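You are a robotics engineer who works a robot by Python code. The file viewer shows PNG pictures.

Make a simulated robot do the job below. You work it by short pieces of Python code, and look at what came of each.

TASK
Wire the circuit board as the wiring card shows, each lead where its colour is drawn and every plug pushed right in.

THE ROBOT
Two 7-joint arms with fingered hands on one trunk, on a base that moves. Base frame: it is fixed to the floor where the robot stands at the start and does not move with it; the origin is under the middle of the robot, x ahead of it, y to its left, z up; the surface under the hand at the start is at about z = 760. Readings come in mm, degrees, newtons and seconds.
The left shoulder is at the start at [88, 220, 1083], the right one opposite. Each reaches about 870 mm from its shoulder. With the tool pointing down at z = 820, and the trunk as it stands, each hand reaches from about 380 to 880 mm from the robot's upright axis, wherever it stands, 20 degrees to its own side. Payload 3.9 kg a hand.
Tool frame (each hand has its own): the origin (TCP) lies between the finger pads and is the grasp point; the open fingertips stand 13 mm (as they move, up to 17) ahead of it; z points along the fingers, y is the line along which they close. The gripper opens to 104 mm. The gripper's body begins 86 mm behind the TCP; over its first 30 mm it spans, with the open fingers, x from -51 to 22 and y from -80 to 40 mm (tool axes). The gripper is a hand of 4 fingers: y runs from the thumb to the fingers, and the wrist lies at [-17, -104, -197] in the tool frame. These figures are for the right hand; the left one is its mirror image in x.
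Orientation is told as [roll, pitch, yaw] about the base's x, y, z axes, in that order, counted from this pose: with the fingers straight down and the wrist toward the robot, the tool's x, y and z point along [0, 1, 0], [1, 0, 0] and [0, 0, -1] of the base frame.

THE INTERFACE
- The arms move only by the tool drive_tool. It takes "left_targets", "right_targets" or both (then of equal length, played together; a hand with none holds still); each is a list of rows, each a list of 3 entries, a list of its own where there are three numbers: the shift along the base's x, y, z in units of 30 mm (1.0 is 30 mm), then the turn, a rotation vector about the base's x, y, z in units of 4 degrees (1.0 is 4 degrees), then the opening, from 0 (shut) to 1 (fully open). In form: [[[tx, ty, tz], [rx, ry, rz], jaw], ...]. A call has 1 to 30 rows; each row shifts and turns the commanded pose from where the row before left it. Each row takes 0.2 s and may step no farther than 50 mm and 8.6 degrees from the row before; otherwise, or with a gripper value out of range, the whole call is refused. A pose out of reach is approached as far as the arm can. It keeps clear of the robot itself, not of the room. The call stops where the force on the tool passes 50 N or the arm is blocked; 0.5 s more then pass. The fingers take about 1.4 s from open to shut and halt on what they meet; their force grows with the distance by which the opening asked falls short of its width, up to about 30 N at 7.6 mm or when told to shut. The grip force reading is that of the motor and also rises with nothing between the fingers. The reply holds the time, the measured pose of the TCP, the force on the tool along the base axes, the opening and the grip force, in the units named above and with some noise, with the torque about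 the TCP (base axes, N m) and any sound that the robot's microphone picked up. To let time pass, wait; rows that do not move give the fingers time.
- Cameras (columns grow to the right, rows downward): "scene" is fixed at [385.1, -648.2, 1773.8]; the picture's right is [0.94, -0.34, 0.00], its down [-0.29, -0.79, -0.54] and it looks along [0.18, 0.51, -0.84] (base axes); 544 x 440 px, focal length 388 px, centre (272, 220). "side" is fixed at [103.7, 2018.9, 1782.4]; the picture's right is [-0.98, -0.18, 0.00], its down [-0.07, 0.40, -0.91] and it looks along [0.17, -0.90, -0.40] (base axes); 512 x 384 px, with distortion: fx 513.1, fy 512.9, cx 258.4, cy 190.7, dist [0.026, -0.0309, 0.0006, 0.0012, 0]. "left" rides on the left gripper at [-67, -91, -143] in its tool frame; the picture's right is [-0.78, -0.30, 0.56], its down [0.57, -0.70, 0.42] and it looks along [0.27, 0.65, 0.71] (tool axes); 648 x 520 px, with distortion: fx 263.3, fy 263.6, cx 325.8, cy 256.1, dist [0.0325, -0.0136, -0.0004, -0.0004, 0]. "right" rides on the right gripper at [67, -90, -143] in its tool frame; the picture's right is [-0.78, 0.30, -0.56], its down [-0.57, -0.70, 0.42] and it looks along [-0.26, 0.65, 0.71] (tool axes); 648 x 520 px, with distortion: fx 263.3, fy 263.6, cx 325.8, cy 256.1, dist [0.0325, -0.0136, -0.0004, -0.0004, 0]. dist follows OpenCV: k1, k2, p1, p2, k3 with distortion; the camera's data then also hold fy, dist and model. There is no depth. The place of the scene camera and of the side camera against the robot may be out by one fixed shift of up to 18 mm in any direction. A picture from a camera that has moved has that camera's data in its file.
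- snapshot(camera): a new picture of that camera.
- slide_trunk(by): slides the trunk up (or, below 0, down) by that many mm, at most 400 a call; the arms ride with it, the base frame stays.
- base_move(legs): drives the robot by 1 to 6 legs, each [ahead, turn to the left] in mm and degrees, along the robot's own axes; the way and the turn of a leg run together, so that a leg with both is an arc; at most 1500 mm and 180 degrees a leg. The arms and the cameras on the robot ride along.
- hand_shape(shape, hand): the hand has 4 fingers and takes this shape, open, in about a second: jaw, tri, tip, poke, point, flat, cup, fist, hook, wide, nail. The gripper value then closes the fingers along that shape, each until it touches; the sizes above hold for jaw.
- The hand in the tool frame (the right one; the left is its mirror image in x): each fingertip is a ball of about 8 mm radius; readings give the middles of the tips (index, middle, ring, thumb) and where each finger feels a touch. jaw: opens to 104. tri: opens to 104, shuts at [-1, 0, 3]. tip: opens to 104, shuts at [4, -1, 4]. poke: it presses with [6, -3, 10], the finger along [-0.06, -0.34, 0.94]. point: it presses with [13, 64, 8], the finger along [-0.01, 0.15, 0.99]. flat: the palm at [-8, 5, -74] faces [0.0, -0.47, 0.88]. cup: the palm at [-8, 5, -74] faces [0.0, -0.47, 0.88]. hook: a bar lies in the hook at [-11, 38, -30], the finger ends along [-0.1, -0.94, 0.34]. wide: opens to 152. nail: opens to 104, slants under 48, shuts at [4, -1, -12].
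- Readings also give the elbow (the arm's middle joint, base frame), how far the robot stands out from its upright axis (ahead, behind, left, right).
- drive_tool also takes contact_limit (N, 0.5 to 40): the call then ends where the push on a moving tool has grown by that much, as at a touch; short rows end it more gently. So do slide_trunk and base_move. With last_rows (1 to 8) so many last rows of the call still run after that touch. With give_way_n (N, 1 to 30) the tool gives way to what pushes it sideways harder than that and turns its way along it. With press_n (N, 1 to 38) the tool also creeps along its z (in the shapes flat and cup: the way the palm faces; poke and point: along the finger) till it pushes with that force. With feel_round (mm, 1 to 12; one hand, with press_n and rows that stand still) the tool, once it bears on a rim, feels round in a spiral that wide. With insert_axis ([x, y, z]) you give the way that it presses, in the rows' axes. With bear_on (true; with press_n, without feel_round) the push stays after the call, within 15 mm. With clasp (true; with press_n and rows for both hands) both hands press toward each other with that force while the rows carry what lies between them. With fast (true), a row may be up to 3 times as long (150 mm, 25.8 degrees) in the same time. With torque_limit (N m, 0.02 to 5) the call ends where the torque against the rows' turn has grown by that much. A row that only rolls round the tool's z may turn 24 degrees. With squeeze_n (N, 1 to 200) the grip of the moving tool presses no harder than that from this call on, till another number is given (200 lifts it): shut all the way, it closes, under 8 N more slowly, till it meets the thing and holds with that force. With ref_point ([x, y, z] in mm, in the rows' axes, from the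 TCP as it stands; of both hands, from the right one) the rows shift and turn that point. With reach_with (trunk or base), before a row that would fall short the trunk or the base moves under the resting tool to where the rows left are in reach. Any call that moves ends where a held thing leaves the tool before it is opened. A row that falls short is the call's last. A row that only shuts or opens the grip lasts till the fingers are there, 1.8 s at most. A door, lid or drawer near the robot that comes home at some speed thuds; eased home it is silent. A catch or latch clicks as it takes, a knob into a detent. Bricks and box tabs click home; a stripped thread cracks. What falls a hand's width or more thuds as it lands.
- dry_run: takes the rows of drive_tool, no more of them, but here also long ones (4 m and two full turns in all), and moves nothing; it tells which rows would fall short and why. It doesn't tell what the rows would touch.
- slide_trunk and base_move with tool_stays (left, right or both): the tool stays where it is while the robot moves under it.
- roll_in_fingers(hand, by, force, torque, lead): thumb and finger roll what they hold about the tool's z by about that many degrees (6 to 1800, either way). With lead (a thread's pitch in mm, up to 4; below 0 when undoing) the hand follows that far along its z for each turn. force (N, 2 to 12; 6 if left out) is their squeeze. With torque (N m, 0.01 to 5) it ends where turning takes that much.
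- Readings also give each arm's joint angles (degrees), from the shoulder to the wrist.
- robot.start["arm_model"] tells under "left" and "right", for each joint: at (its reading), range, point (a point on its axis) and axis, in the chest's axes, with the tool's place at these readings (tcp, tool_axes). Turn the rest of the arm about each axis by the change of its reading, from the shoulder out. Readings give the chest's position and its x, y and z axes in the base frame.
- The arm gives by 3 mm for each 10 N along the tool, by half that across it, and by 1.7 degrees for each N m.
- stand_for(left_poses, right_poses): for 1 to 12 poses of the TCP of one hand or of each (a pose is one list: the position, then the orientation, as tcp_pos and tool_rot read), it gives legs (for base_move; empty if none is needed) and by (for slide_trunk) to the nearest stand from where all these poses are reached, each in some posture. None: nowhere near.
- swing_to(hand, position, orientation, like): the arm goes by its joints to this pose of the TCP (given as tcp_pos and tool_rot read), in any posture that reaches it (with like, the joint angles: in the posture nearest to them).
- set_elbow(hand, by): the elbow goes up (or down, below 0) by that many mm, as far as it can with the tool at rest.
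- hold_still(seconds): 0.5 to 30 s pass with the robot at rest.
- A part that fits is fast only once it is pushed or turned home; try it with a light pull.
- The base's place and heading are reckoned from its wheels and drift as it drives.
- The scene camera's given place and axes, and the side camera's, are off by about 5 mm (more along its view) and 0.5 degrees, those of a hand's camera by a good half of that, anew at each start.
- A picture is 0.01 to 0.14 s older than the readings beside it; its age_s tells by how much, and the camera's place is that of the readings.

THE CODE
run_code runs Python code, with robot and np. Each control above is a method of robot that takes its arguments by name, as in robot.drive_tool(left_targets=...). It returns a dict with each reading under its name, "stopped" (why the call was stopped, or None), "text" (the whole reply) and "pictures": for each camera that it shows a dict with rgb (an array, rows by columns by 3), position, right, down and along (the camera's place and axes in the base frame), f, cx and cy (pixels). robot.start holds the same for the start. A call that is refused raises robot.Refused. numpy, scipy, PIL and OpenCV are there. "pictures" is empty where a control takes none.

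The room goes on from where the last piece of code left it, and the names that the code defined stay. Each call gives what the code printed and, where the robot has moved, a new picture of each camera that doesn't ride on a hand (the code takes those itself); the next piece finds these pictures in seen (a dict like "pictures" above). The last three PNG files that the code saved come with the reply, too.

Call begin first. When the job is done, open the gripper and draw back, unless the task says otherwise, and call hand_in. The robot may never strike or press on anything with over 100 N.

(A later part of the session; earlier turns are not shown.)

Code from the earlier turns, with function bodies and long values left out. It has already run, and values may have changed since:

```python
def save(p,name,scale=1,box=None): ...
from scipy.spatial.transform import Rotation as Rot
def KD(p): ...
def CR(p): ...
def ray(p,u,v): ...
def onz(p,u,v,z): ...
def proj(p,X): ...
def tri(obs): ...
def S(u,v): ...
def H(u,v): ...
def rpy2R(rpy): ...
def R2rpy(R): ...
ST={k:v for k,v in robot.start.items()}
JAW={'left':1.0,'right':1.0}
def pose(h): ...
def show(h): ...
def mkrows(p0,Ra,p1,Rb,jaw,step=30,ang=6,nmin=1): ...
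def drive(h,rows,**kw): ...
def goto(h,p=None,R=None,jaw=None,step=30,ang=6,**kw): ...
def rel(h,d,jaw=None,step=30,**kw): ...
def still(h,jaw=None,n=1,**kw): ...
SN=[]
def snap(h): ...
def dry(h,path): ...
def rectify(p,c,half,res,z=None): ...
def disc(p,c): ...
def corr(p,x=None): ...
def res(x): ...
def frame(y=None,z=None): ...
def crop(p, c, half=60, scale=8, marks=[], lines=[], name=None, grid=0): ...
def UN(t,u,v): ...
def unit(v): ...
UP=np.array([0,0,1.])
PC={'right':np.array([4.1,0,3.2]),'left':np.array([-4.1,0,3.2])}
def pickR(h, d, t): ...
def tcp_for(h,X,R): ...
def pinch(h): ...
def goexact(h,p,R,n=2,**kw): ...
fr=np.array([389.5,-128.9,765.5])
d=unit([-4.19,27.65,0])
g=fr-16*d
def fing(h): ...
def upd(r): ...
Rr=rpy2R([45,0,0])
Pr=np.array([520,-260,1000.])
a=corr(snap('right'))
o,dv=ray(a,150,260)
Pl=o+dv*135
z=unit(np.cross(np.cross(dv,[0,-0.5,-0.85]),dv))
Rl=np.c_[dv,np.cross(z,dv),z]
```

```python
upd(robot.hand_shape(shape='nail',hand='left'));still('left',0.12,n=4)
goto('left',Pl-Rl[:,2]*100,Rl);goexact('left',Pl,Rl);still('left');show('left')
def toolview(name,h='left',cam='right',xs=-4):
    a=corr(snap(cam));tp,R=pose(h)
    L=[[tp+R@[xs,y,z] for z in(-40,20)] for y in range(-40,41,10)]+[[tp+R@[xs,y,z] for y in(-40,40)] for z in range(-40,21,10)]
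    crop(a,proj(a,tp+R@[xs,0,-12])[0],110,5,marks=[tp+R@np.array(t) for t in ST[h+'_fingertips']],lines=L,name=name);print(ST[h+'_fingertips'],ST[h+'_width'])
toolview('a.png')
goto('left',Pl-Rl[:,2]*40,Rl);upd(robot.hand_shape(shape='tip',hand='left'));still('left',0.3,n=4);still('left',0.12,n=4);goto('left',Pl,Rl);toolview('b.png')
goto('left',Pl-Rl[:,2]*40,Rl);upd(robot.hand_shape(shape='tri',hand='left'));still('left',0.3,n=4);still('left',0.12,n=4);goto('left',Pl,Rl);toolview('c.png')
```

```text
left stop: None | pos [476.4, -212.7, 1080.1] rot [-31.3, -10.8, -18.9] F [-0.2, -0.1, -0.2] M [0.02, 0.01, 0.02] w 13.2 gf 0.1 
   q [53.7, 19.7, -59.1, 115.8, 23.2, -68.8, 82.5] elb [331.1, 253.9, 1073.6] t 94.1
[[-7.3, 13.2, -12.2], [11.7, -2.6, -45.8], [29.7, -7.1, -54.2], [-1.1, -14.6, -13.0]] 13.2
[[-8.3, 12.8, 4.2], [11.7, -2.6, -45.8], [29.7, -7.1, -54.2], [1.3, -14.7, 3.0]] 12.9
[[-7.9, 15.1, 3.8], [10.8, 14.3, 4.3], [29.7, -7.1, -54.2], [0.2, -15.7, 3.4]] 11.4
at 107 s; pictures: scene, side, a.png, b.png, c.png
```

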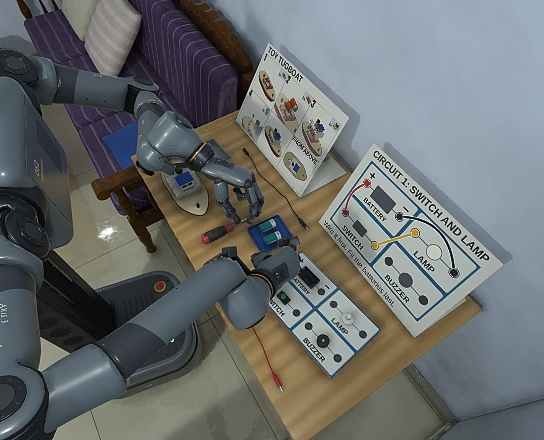

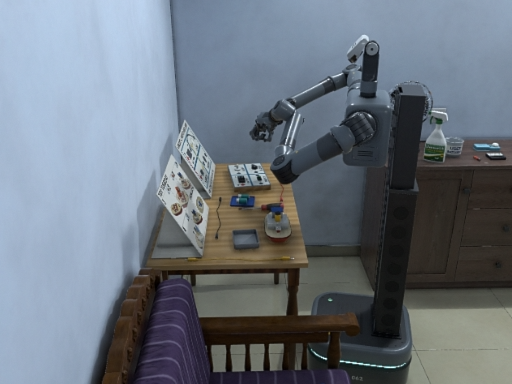

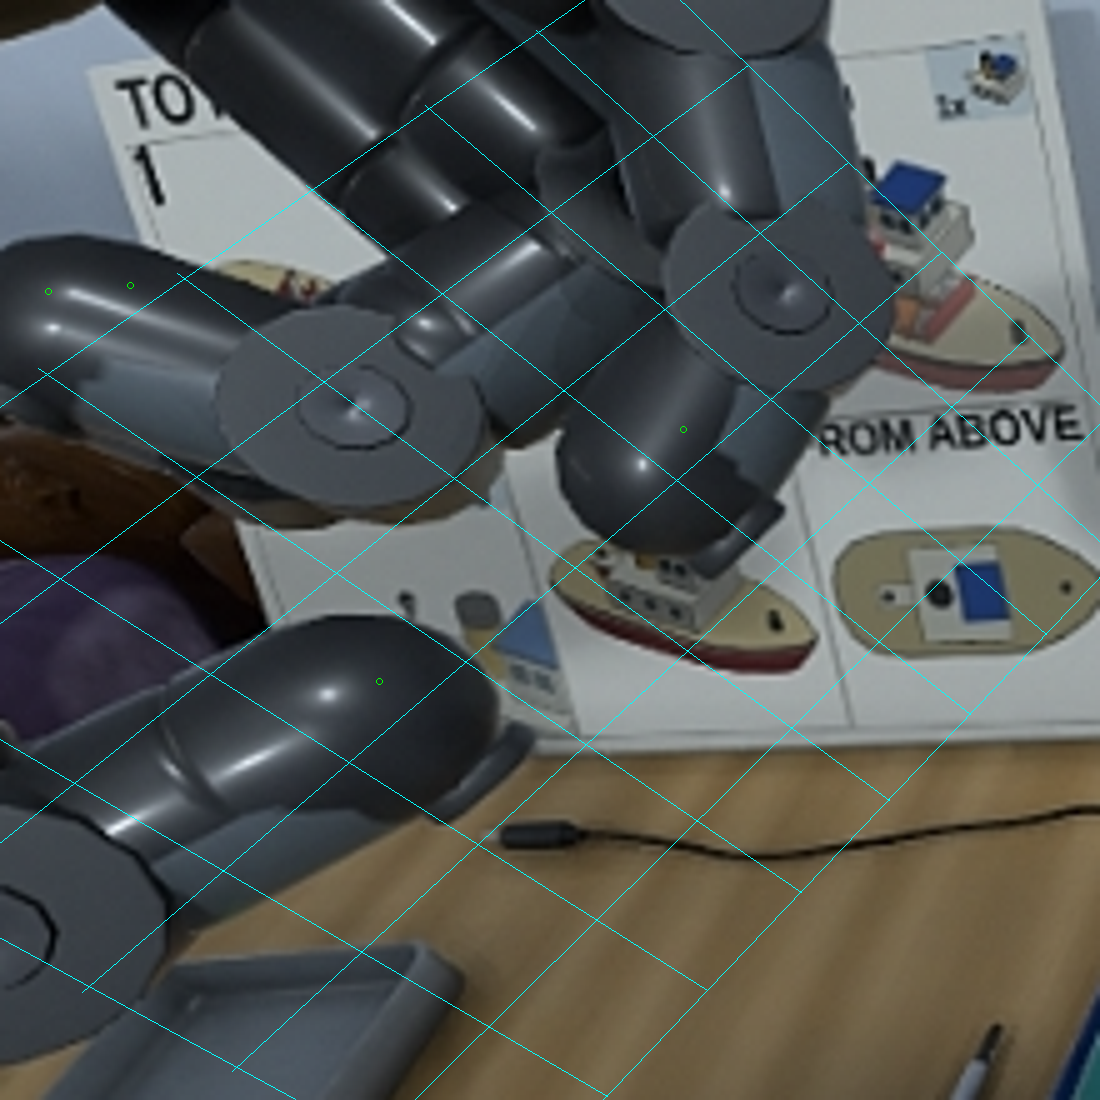

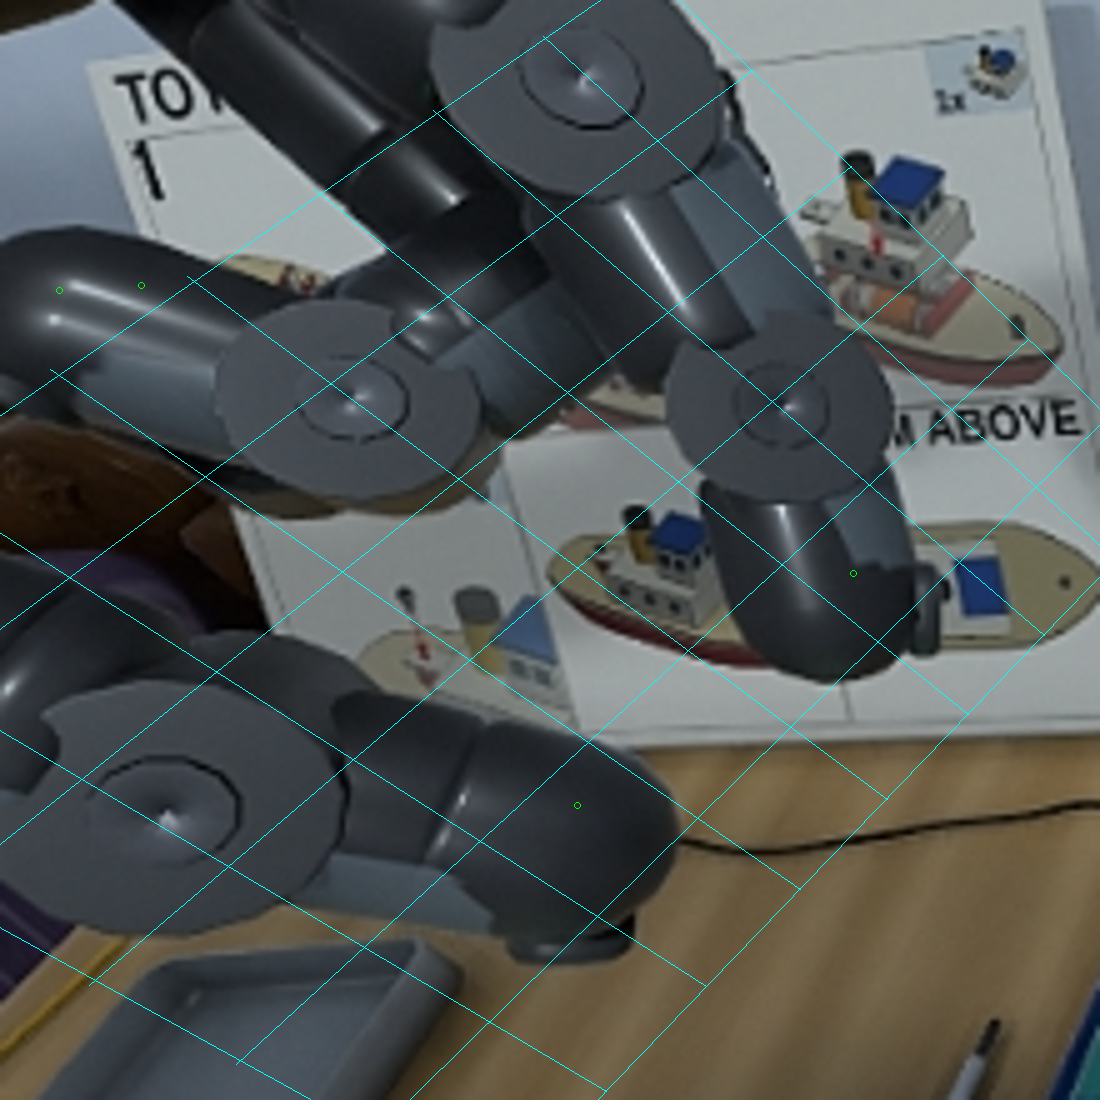

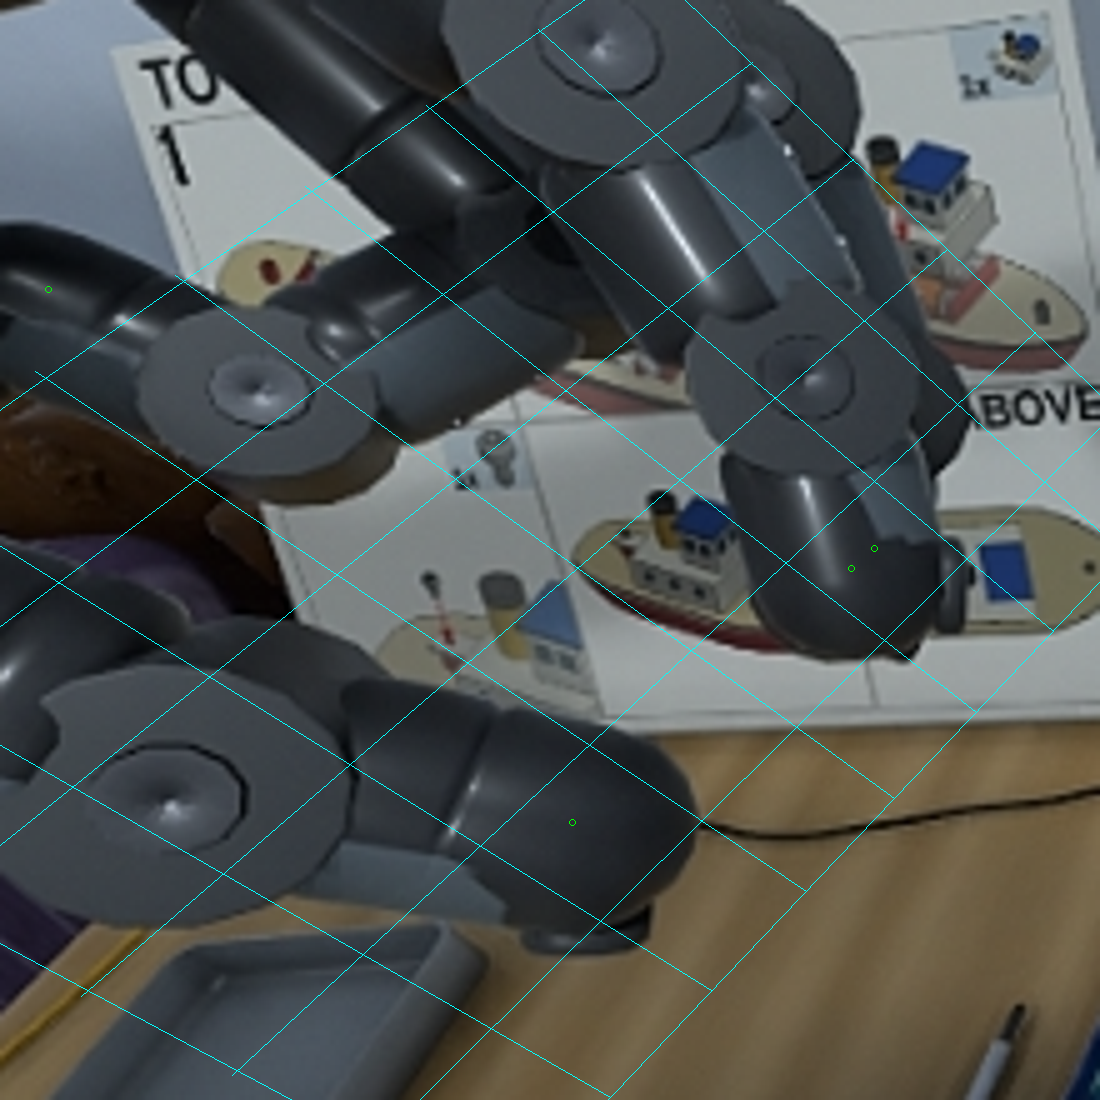

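```python
goto('left',Pl-Rl[:,2]*100,Rl);LP=(np.array([520,150,1150.]),rpy2R([0,0,-20]));goto('left',*LP);show('left')
PCN={'right':np.array([4.3,-0.9,-12.4]),'left':np.array([-4.3,-0.9,-12.4])}
PCT=dict(PC);PC=dict(PCN)
a=SN[-5] if False else None
Rg=pickR('right',d,0.01);print(R2rpy(Rg))
goto('right',tcp_for('right',g+[0,0,120],Rg),Rg,jaw=0.25)
goexact('right',tcp_for('right',g+[0,-20,25],Rg),Rg);still('right');show('right')
a=corr(snap('right'));print(crop(a,(310,305),70,7,name='a.png',marks=[g,fr])[1])
```

```text
left stop: None | pos [519.0, 149.1, 1150.9] rot [0.2, 0.0, -19.9] F [0.1, -0.1, 0.2] M [0.02, -0.01, 0.04] w 11.4 gf 0.0 
   q [45.4, 62.1, -21.3, 132.4, 65.7, -92.4, 44.0] elb [251.5, 449.1, 1163.1] t 111.2
[ 0.9  -3.02 -7.7 ]
right stop: None | pos [392.5, -170.2, 778.6] rot [0.6, -3.0, -7.8] F [0.0, 0.1, 0.0] M [-0.01, 0.03, -0.01] w 25.6 gf 0.1 
   q [-2.0, 56.0, -58.2, 127.0, -16.5, -67.3, 85.8] elb [75.5, -448.1, 1041.1] t 115.7
(240, 235, 7)
at 116 s; pictures: scene, side, a.png
```

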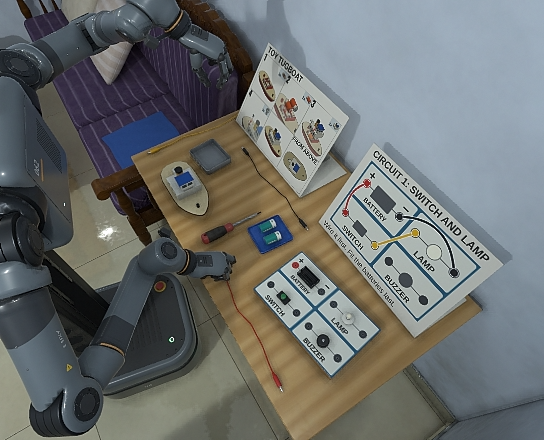

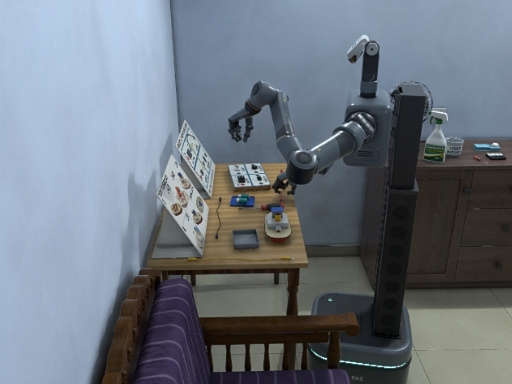

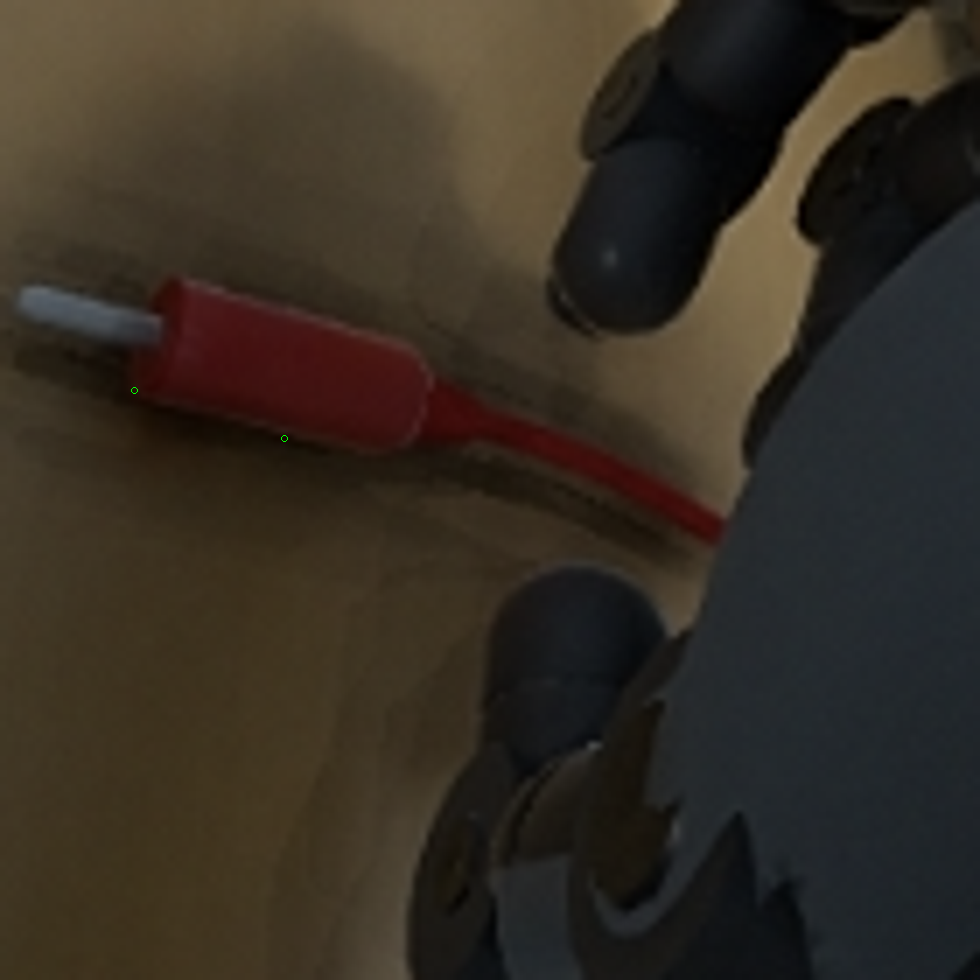

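```python
t=(240,235,7);ZA=766.7
tip=onz(a,*UN(t,18,298),ZA);f_=onz(a,*UN(t,158,334),ZA);b_=onz(a,*UN(t,405,398),ZA);print(tip,f_,b_)
d=unit(tip-b_);g=f_-16*d;Rg=pickR('right',d,0.01);print(g,d)
goexact('right',tcp_for('right',g+[0,0,18],Rg),Rg)
goexact('right',tcp_for('right',g+[0,0,6],Rg),Rg,step=4);show('right');fing('right')
r=still('right',n=6,press_n=3);show('right');fing('right');print(pinch('right'))
r=still('right',0.0,n=6,press_n=3,squeeze_n=5);show('right');fing('right');print(pinch('right'))
a=corr(snap('right'));crop(a,(320,305),70,7,name='a.png')
rel('right',[0,0,16],step=8);show('right');fing('right')
a=corr(snap('right'));crop(a,(320,305),70,7,name='b.png')
```

```text
[ 392.27 -115.27  766.7 ] [ 395.47 -128.77  766.7 ] [ 401.76 -155.51  766.7 ]
[ 399.14 -144.35  766.7 ] [-0.23  0.97  0.  ]
right stop: None | pos [400.9, -147.6, 760.1] rot [0.9, -2.9, -2.9] F [-0.6, -0.2, -0.6] M [0.0, -0.01, -0.02] w 25.6 gf 0.0 
   q [0.9, 52.5, -60.3, 122.2, -16.0, -63.6, 82.5] elb [87.1, -438.5, 1024.8] t 118.7
  tips [9.8, 20.5, -12.2] [0.1, -21.3, -13.2] touch None world []
right stop: None | pos [401.5, -147.1, 755.4] rot [0.9, -2.8, -2.9] F [-1.7, 0.3, 3.5] M [0.06, 0.11, 0.02] w 25.8 gf 0.0 
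   q [0.9, 52.1, -60.4, 121.3, -16.2, -63.0, 82.6] elb [91.0, -437.6, 1025.3] t 120.2
  tips [9.8, 20.5, -12.2] [0.6, -20.9, -14.5] touch [None, None, None, [1.6, -23.2, -5.2]] world [None, None, None, [378.2, -144.4, 759.5]]
[ 400.2  -142.92  767.81]
right stop: None | pos [401.1, -146.9, 755.4] rot [1.0, -2.9, -2.9] F [-0.8, 0.0, 2.7] M [-0.01, -0.03, 0.0] w 4.4 gf 4.9 
   q [0.8, 52.1, -60.4, 121.3, -16.4, -63.0, 82.7] elb [88.7, -436.9, 1022.1] t 122.6
  tips [8.3, 7.1, -11.3] [0.2, -15.1, -12.8] touch [[5.8, 1.8, -11.6], None, None, [3.6, -8.9, -9.7]] world [[402.6, -141.4, 767.2], None, None, [391.9, -143.0, 764.7]]
[ 399.78 -142.74  767.81]
right stop: None | pos [400.6, -146.7, 770.6] rot [0.9, -2.6, -3.0] F [-0.1, -0.3, -0.8] M [0.01, -0.01, 0.01] w 4.3 gf 5.2 
   q [0.7, 53.0, -59.6, 124.1, -15.1, -64.9, 81.6] elb [90.0, -438.8, 1027.6] t 123.4
  tips [8.3, 7.1, -11.3] [0.2, -15.1, -12.8] touch [[6.0, 1.2, -10.8], None, None, [2.6, -8.8, -11.7]] world [[401.6, -140.9, 781.5], None, None, [391.4, -143.8, 781.9]]
at 123 s; pictures: scene, side, a.png, b.png
```

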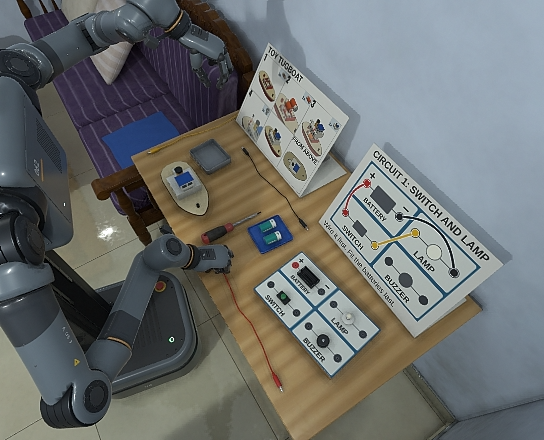

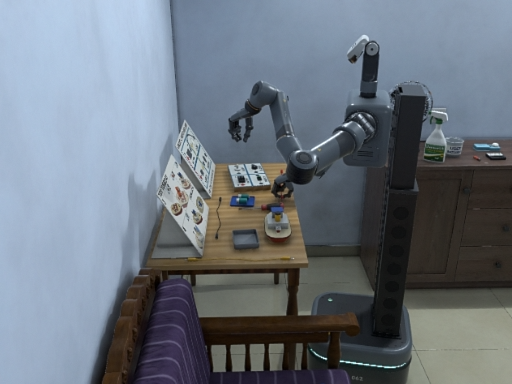

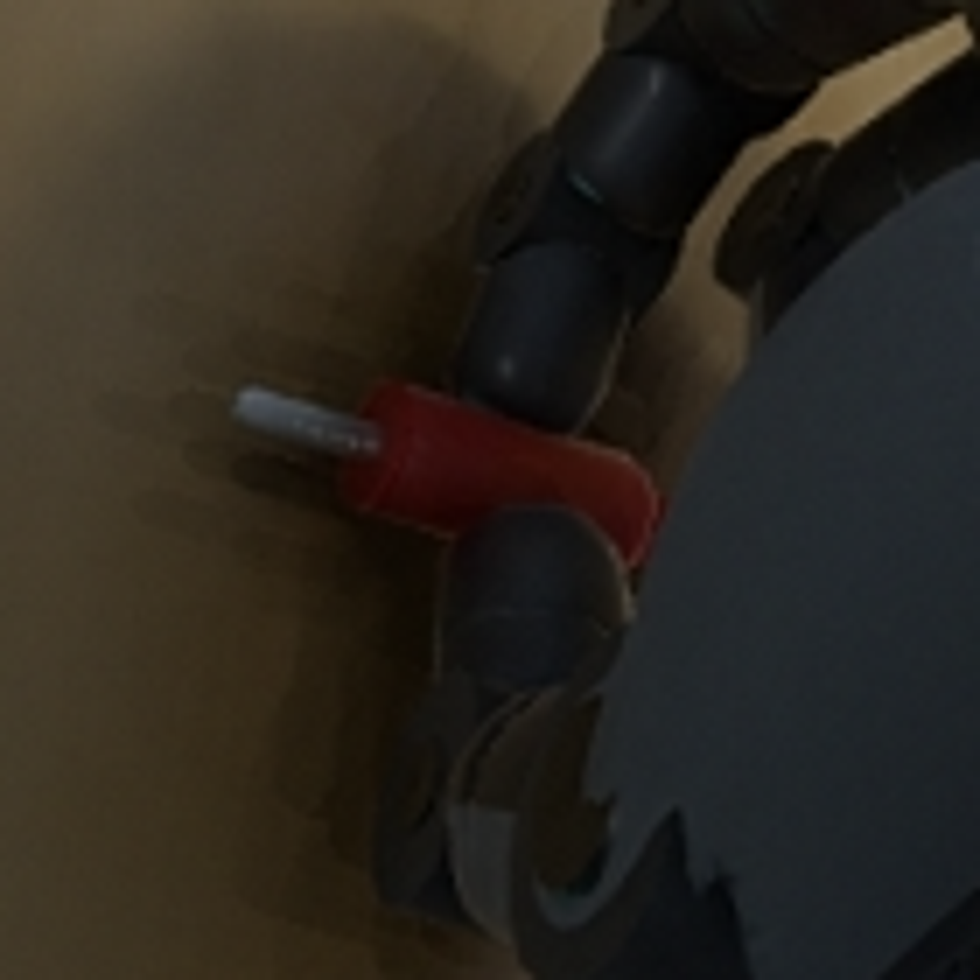

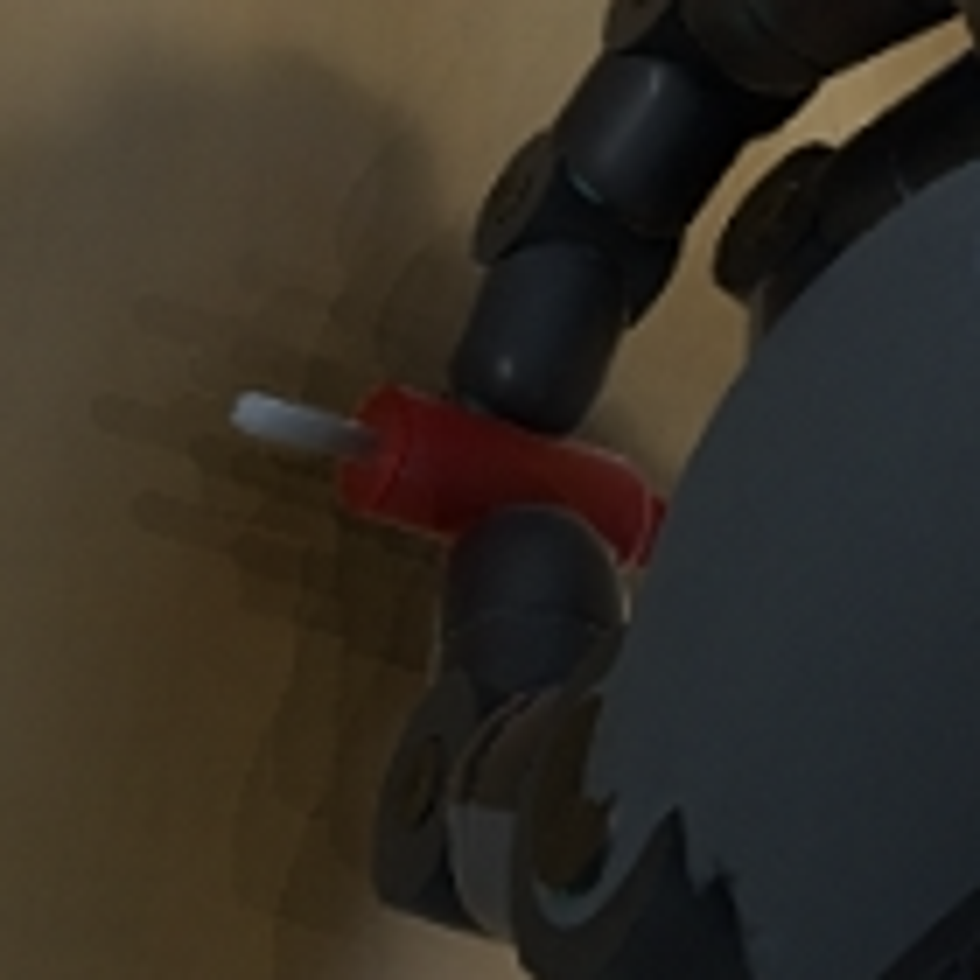

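```python
r=still('right',0.0,n=4,squeeze_n=10);show('right');fing('right')
a=corr(snap('right'));crop(a,(320,305),70,7,name='a.png')
rel('right',[20,-20,90],step=10);show('right');fing('right')
a=corr(snap('right'));crop(a,(320,305),70,7,name='b.png')
save(snap('scene'),'s.png',4,(170,220,400,420))
```

```text
right stop: None | pos [400.9, -146.8, 770.6] rot [0.9, -2.7, -2.9] F [0.3, -0.1, -0.5] M [0.0, 0.0, 0.0] w 3.3 gf 10.2 
   q [0.8, 53.0, -59.6, 124.1, -15.1, -64.9, 81.6] elb [90.0, -438.8, 1027.6] t 124.2
  tips [8.1, 6.0, -12.5] [-1.1, -13.6, -12.8] touch [[5.9, 2.2, -11.0], None, None, [1.7, -7.5, -12.6]] world [[402.9, -141.2, 781.8], None, None, [392.9, -144.9, 782.9]]
right stop: None | pos [421.5, -167.8, 859.6] rot [0.9, -2.7, -2.9] F [-0.4, -0.2, 0.5] M [0.0, 0.0, -0.04] w 3.3 gf 10.1 
   q [3.7, 60.9, -50.9, 137.6, -1.5, -72.4, 76.3] elb [100.5, -465.8, 1064.3] t 126.7
  tips [8.1, 6.0, -12.5] [0.0, -14.2, -13.1] touch [[6.1, 1.8, -11.1], None, None, [2.2, -7.8, -11.6]] world [[423.1, -161.9, 870.9], None, None, [413.3, -165.4, 870.9]]
at 127 s; pictures: scene, side, a.png, b.png, s.png
```

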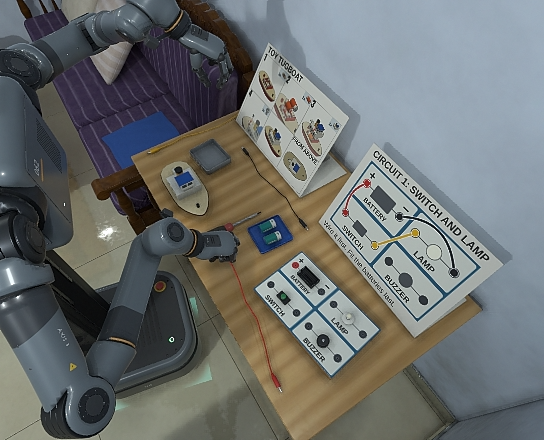

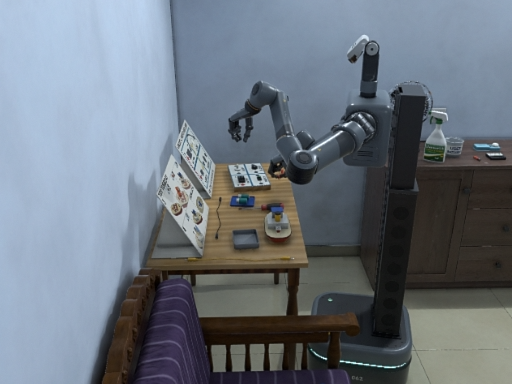

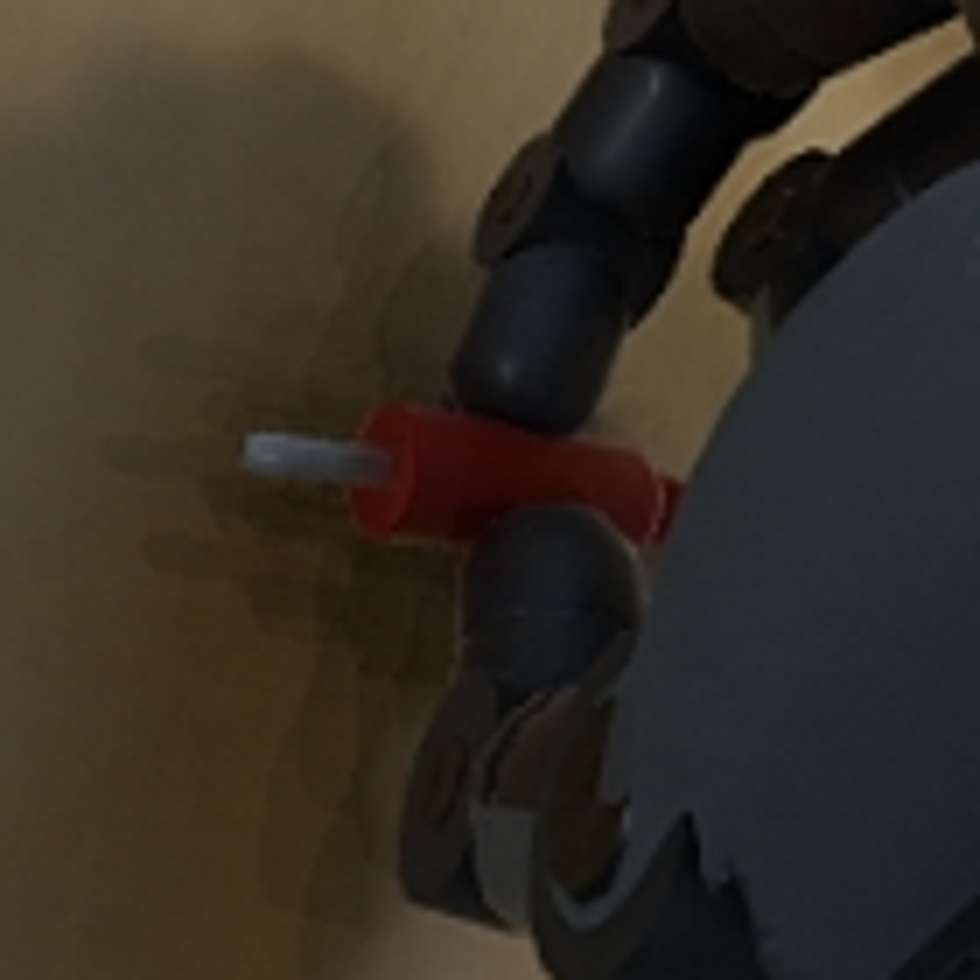

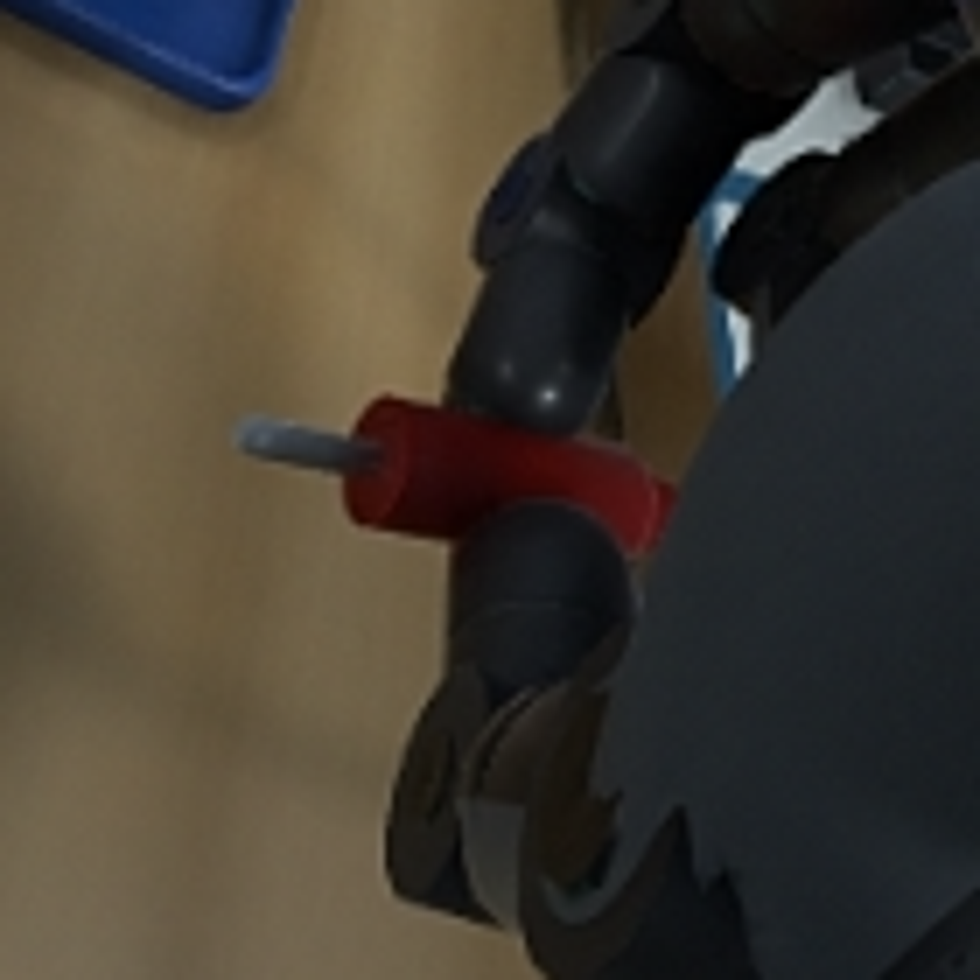

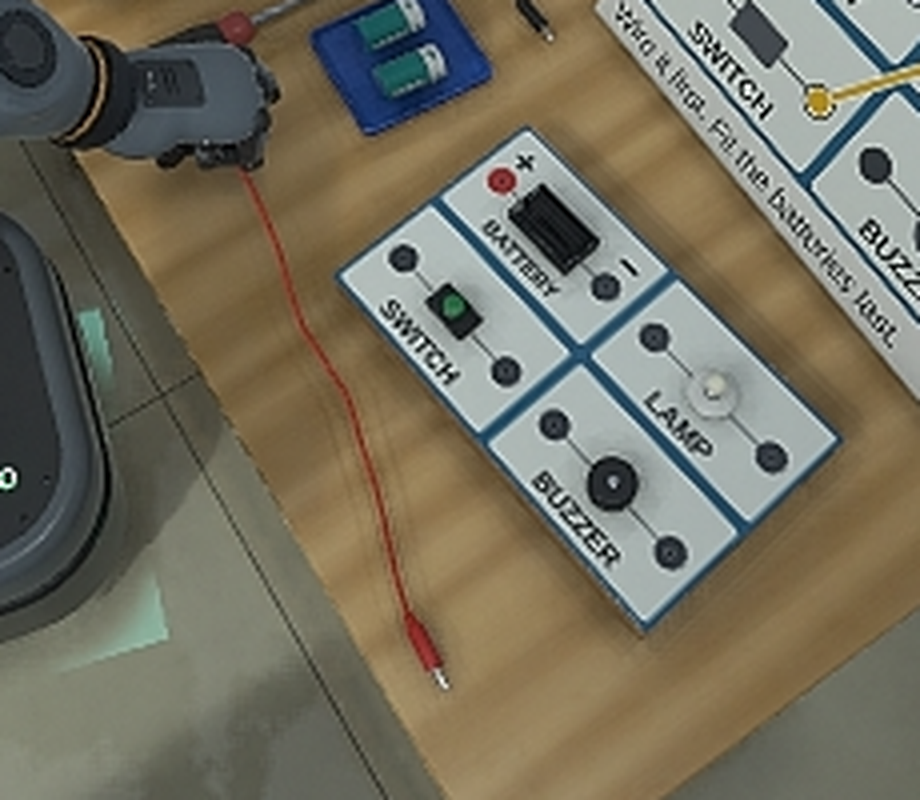

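```python
def tips(h):
    T=np.array(ST[h+'_fingertips'],float);return (T[0]+T[3])/2,unit(T[0]-T[3])
r=still('right',0.0,n=3,squeeze_n=7);fing('right')
Rw=rpy2R([0,0,35]);Pw=np.array([460,-230,905.])
print(dry('right',[(Pw,Rw)])['text'])
goto('right',Pw,Rw,step=15,ang=4);show('right');fing('right')
upd(robot.hand_shape(shape='point',hand='left'));JAW['left']=1.0;print(ST['left_fingertips'],ST['left_width'])
c,p_=tips('right');tp,R=pose('right');cw=tp+R@c;pw=R@p_;zw=unit(np.cross(np.cross(pw,R[:,2]),pw));aw=np.cross(pw,zw)
print(cw,pw,aw,zw)
fd=unit([0.01,0.15,0.99])
Fl=frame([0,1,0],[0,0,1]);Fl=np.c_[np.cross(unit(np.cross(fd,[1,0,0])),fd),unit(np.cross(fd,[1,0,0])),fd]
Rl=np.c_[np.cross(-aw,-pw),-aw,-pw]@Fl.T
tipL=np.array(ST['left_fingertips'][0])
def barpose(phi,rho=26,back=0):
    X=cw+rho*(aw*np.cos(np.radians(phi))+zw*np.sin(np.radians(phi)))-pw*(5-back)
    return X-Rl@tipL
print(R2rpy(Rl),barpose(-30))
print(dry('left',[(barpose(-30,60,100)+[0,0,80],Rl),(barpose(-30,60,40),Rl),(barpose(-30),Rl),(barpose(20),Rl),(barpose(70),Rl)])['text'])
```

```text
tips [6.6, 6.6, -10.2] [0.0, -14.2, -13.1] touch [[5.9, 2.4, -8.7], None, None, [2.2, -7.0, -11.8]] world [[423.9, -162.1, 868.2], None, None, [414.2, -165.4, 870.8]]
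every row is in reach
right fingertips at the last pose, as now bent (base frame): [[461.0, -220.0, 917.0], [464.0, -240.0, 964.0], [473.0, -257.0, 971.0], [448.0, -238.0, 920.0]]
right stop: None | pos [459.6, -229.7, 906.7] rot [0.4, -0.3, 34.9] F [1.3, 0.7, 0.4] M [-0.01, 0.01, -0.01] w 1.7 gf 7.2 
   q [15.9, 91.7, -44.4, 135.7, 50.5, -33.9, 31.1] elb [121.5, -510.1, 1219.0] t 133.1
  tips [7.5, 5.6, -10.7] [1.2, -14.8, -13.4] touch [[5.7, 1.3, -8.1], None, None, [3.0, -7.9, -10.4]] world [[457.4, -224.4, 914.8], None, None, [451.4, -231.9, 917.1]]
[[-14.0, 65.7, -0.9], [11.4, -7.3, -53.3], [29.8, -9.9, -56.4], [-20.2, 32.3, -26.8]] 0.1
[ 453.03 -228.57  918.86] [ 0.61  0.78 -0.12] [-0.79  0.61  0.01] [-0.08 -0.09 -0.99]
[-97.34  -0.81 -46.48] [ 386.18 -171.82  917.77]
every row is in reach
left fingertips at the last pose, as now bent (base frame): [[440.0, -229.0, 894.0], [426.0, -143.0, 863.0], [424.0, -141.0, 844.0], [436.0, -186.0, 897.0]]
at 135 s; pictures: scene, side
```

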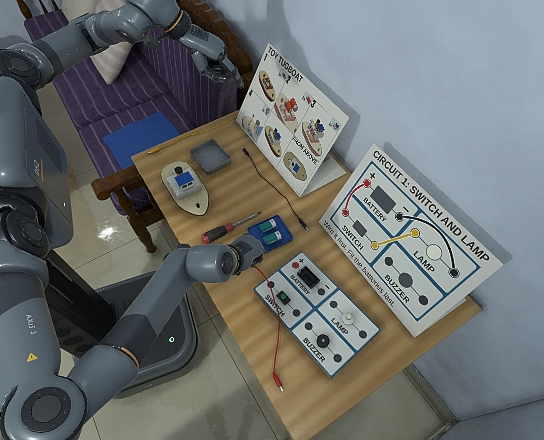

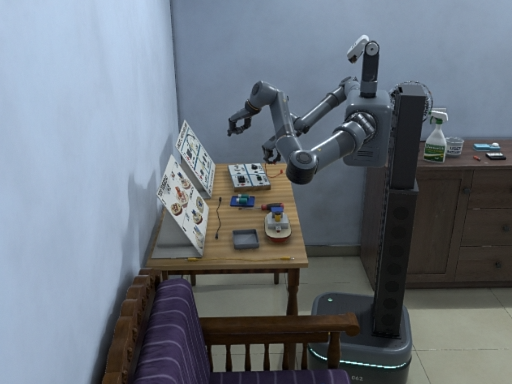

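```python
a=corr(snap('right'));crop(a,(320,305),70,7,name='a.png')
rel('right',[10,-40,50],step=10);show('right');fing('right')
a=corr(snap('right'));crop(a,(320,305),70,7,name='b.png')
save(snap('scene'),'s.png',4,(170,220,400,420))
```

```text
right stop: None | pos [469.8, -269.8, 958.1] rot [0.4, -0.4, 34.9] F [1.0, -0.1, 0.2] M [-0.03, -0.03, 0.02] w 2.0 gf 7.4 
   q [20.0, 105.1, -40.4, 136.3, 73.5, -28.5, 19.4] elb [108.0, -505.8, 1287.5] t 136.6
  tips [7.5, 5.6, -10.7] [-1.1, -14.3, -13.1] touch [[4.7, 1.1, -6.4], None, None, [2.1, -8.0, -9.3]] world [[468.0, -265.4, 964.5], None, None, [462.0, -272.7, 967.4]]
at 137 s; pictures: scene, side, a.png, b.png, s.png
```

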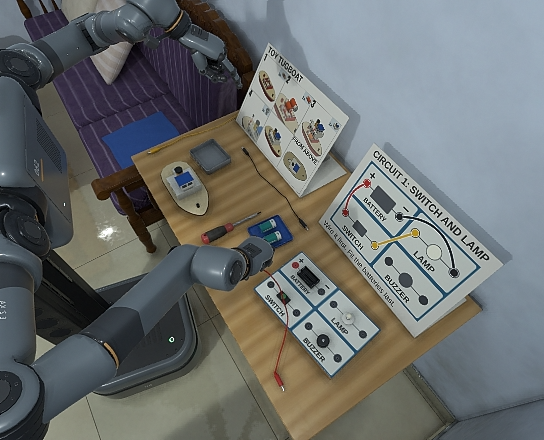

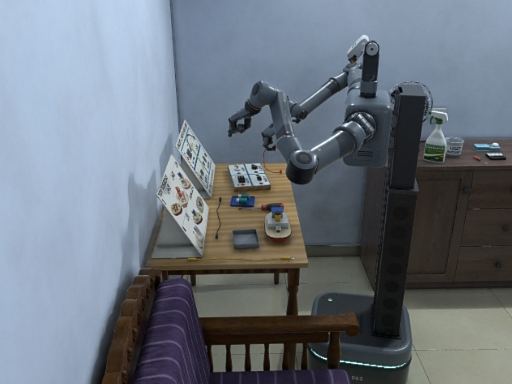

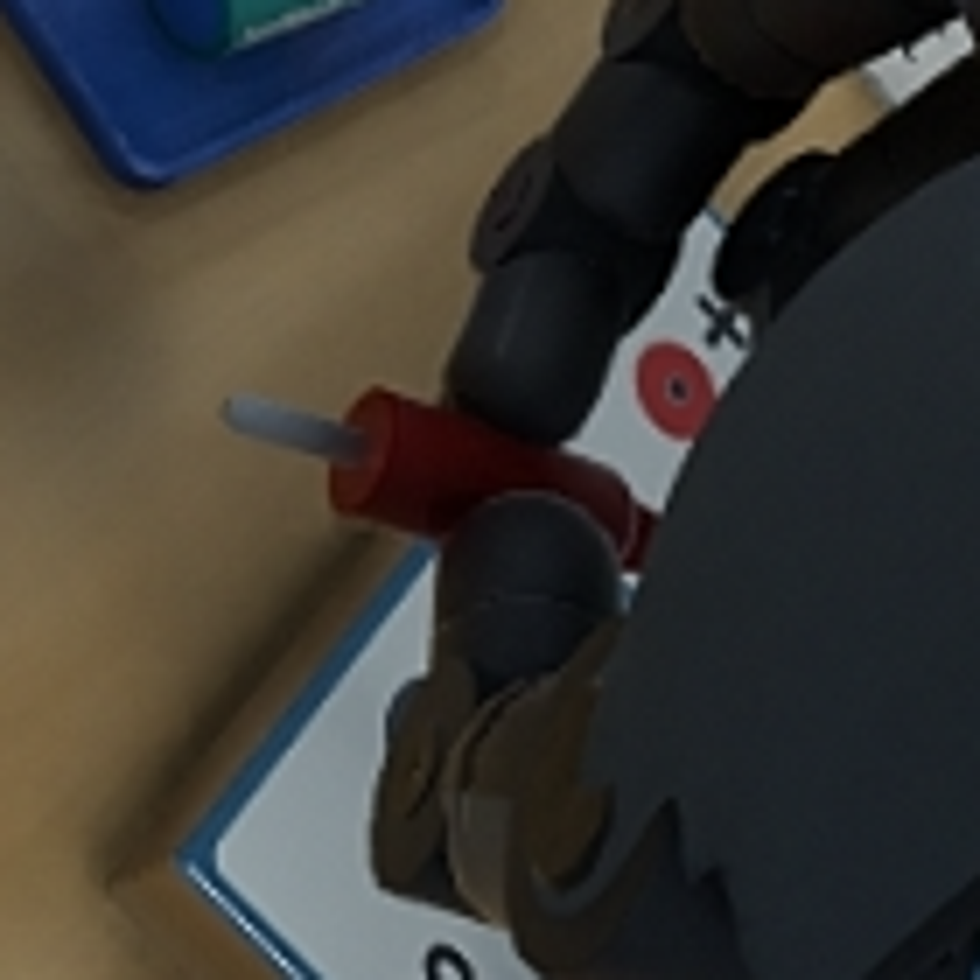

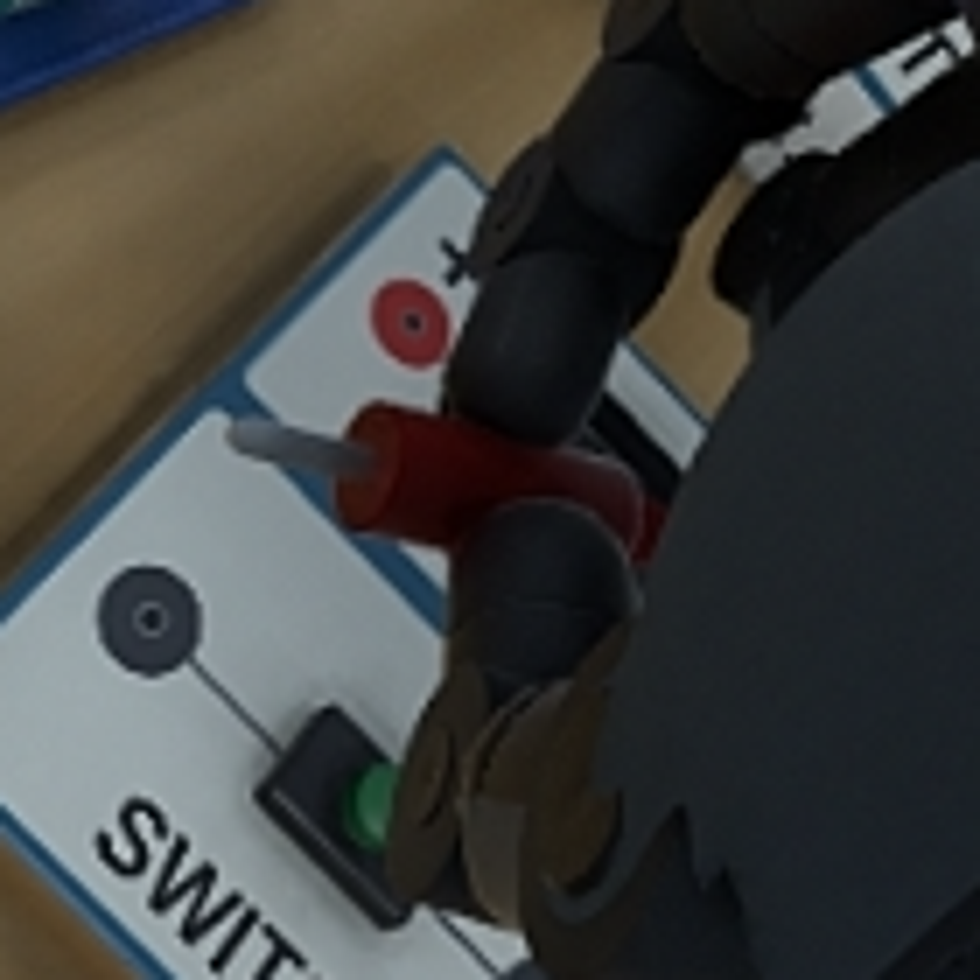

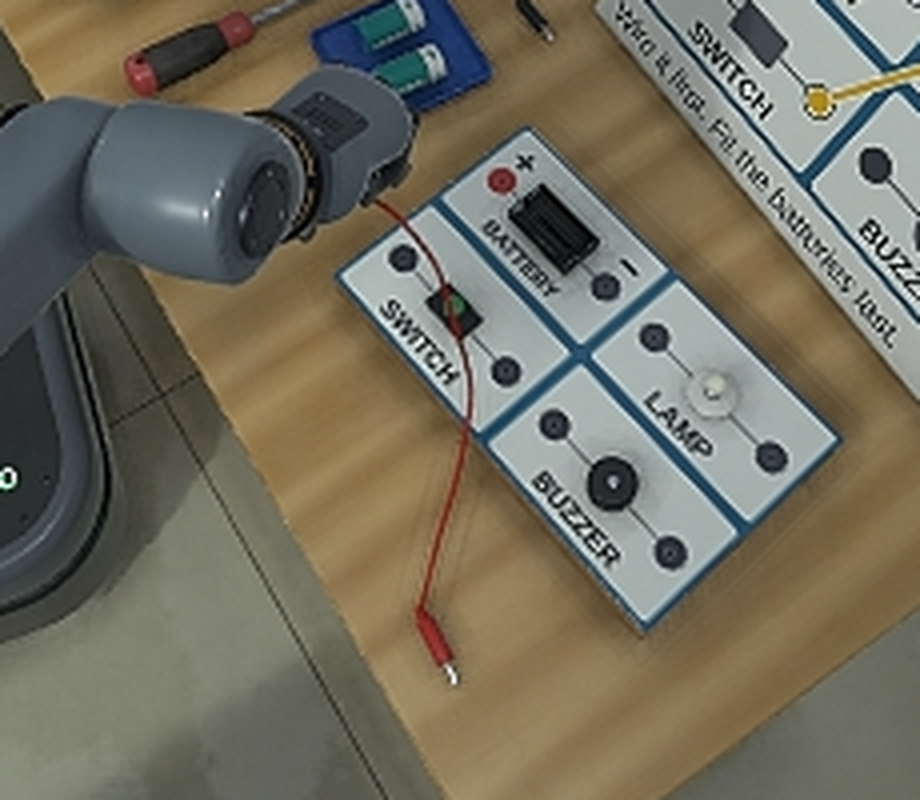

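```python
def axisframe(z,x):
    z=unit(z);x=np.array(x,float);x=unit(x-z*(x@z));return np.c_[x,np.cross(z,x),z]
dd=np.array([-0.2,0.98,0]);G=np.array([430,-150,767.])
Rl=pickR('left',dd,-0.01);print(R2rpy(Rl))
print(dry('left',[(tcp_for('left',G+[0,50,200],Rl),Rl),(tcp_for('left',G,Rl),Rl),(tcp_for('left',G+[50,-30,170],Rl),Rl)])['text'])
for yaw in (0,-20,-40):
  dd=Rot.from_euler('z',yaw,degrees=True).apply([0,1,0])
  Rl=pickR('left',dd,-0.01);Hp=np.array([500,-180,930.])
  print(yaw,dry('left',[(tcp_for('left',Hp+[0,100,50],Rl),Rl),(tcp_for('left',Hp,Rl),Rl)])['text'].split('\n')[0])
  for rot in(0,45,-45,90):
    Rr=Rot.from_rotvec(dd*np.radians(rot)).as_matrix()@axisframe(dd,UP)
    print('  ',rot,Rr[:,1],dry('right',[(Hp-dd*100,Rr),(Hp-dd*15,Rr)])['text'].split('\n')[0])
```

```text
[-0.88 -3.03 27.85]
every row is in reach
left fingertips at the last pose, as now bent (base frame): [[540.0, -157.0, 928.0], [464.0, -170.0, 980.0], [453.0, -154.0, 986.0], [513.0, -178.0, 953.0]]
0 every row is in reach
   0 [1. 0. 0.] every row is in reach
   45 [ 0.71  0.   -0.71] every row is in reach
   -45 [0.71 0.   0.71] every row is in reach
   90 [ 0.  0. -1.] every row is in reach
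-20 every row is in reach
   0 [ 0.94 -0.34  0.  ] every row is in reach
   45 [ 0.66 -0.24 -0.71] every row is in reach
   -45 [ 0.66 -0.24  0.71] every row is in reach
   90 [ 0. -0. -1.] every row is in reach
-40 every row is in reach
   0 [ 0.77 -0.64  0.  ] every row is in reach
   45 [ 0.54 -0.45 -0.71] every row is in reach
   -45 [ 0.54 -0.45  0.71] every row is in reach
   90 [-0.  0. -1.] every row is in reach
at 140 s; pictures: scene, side
```

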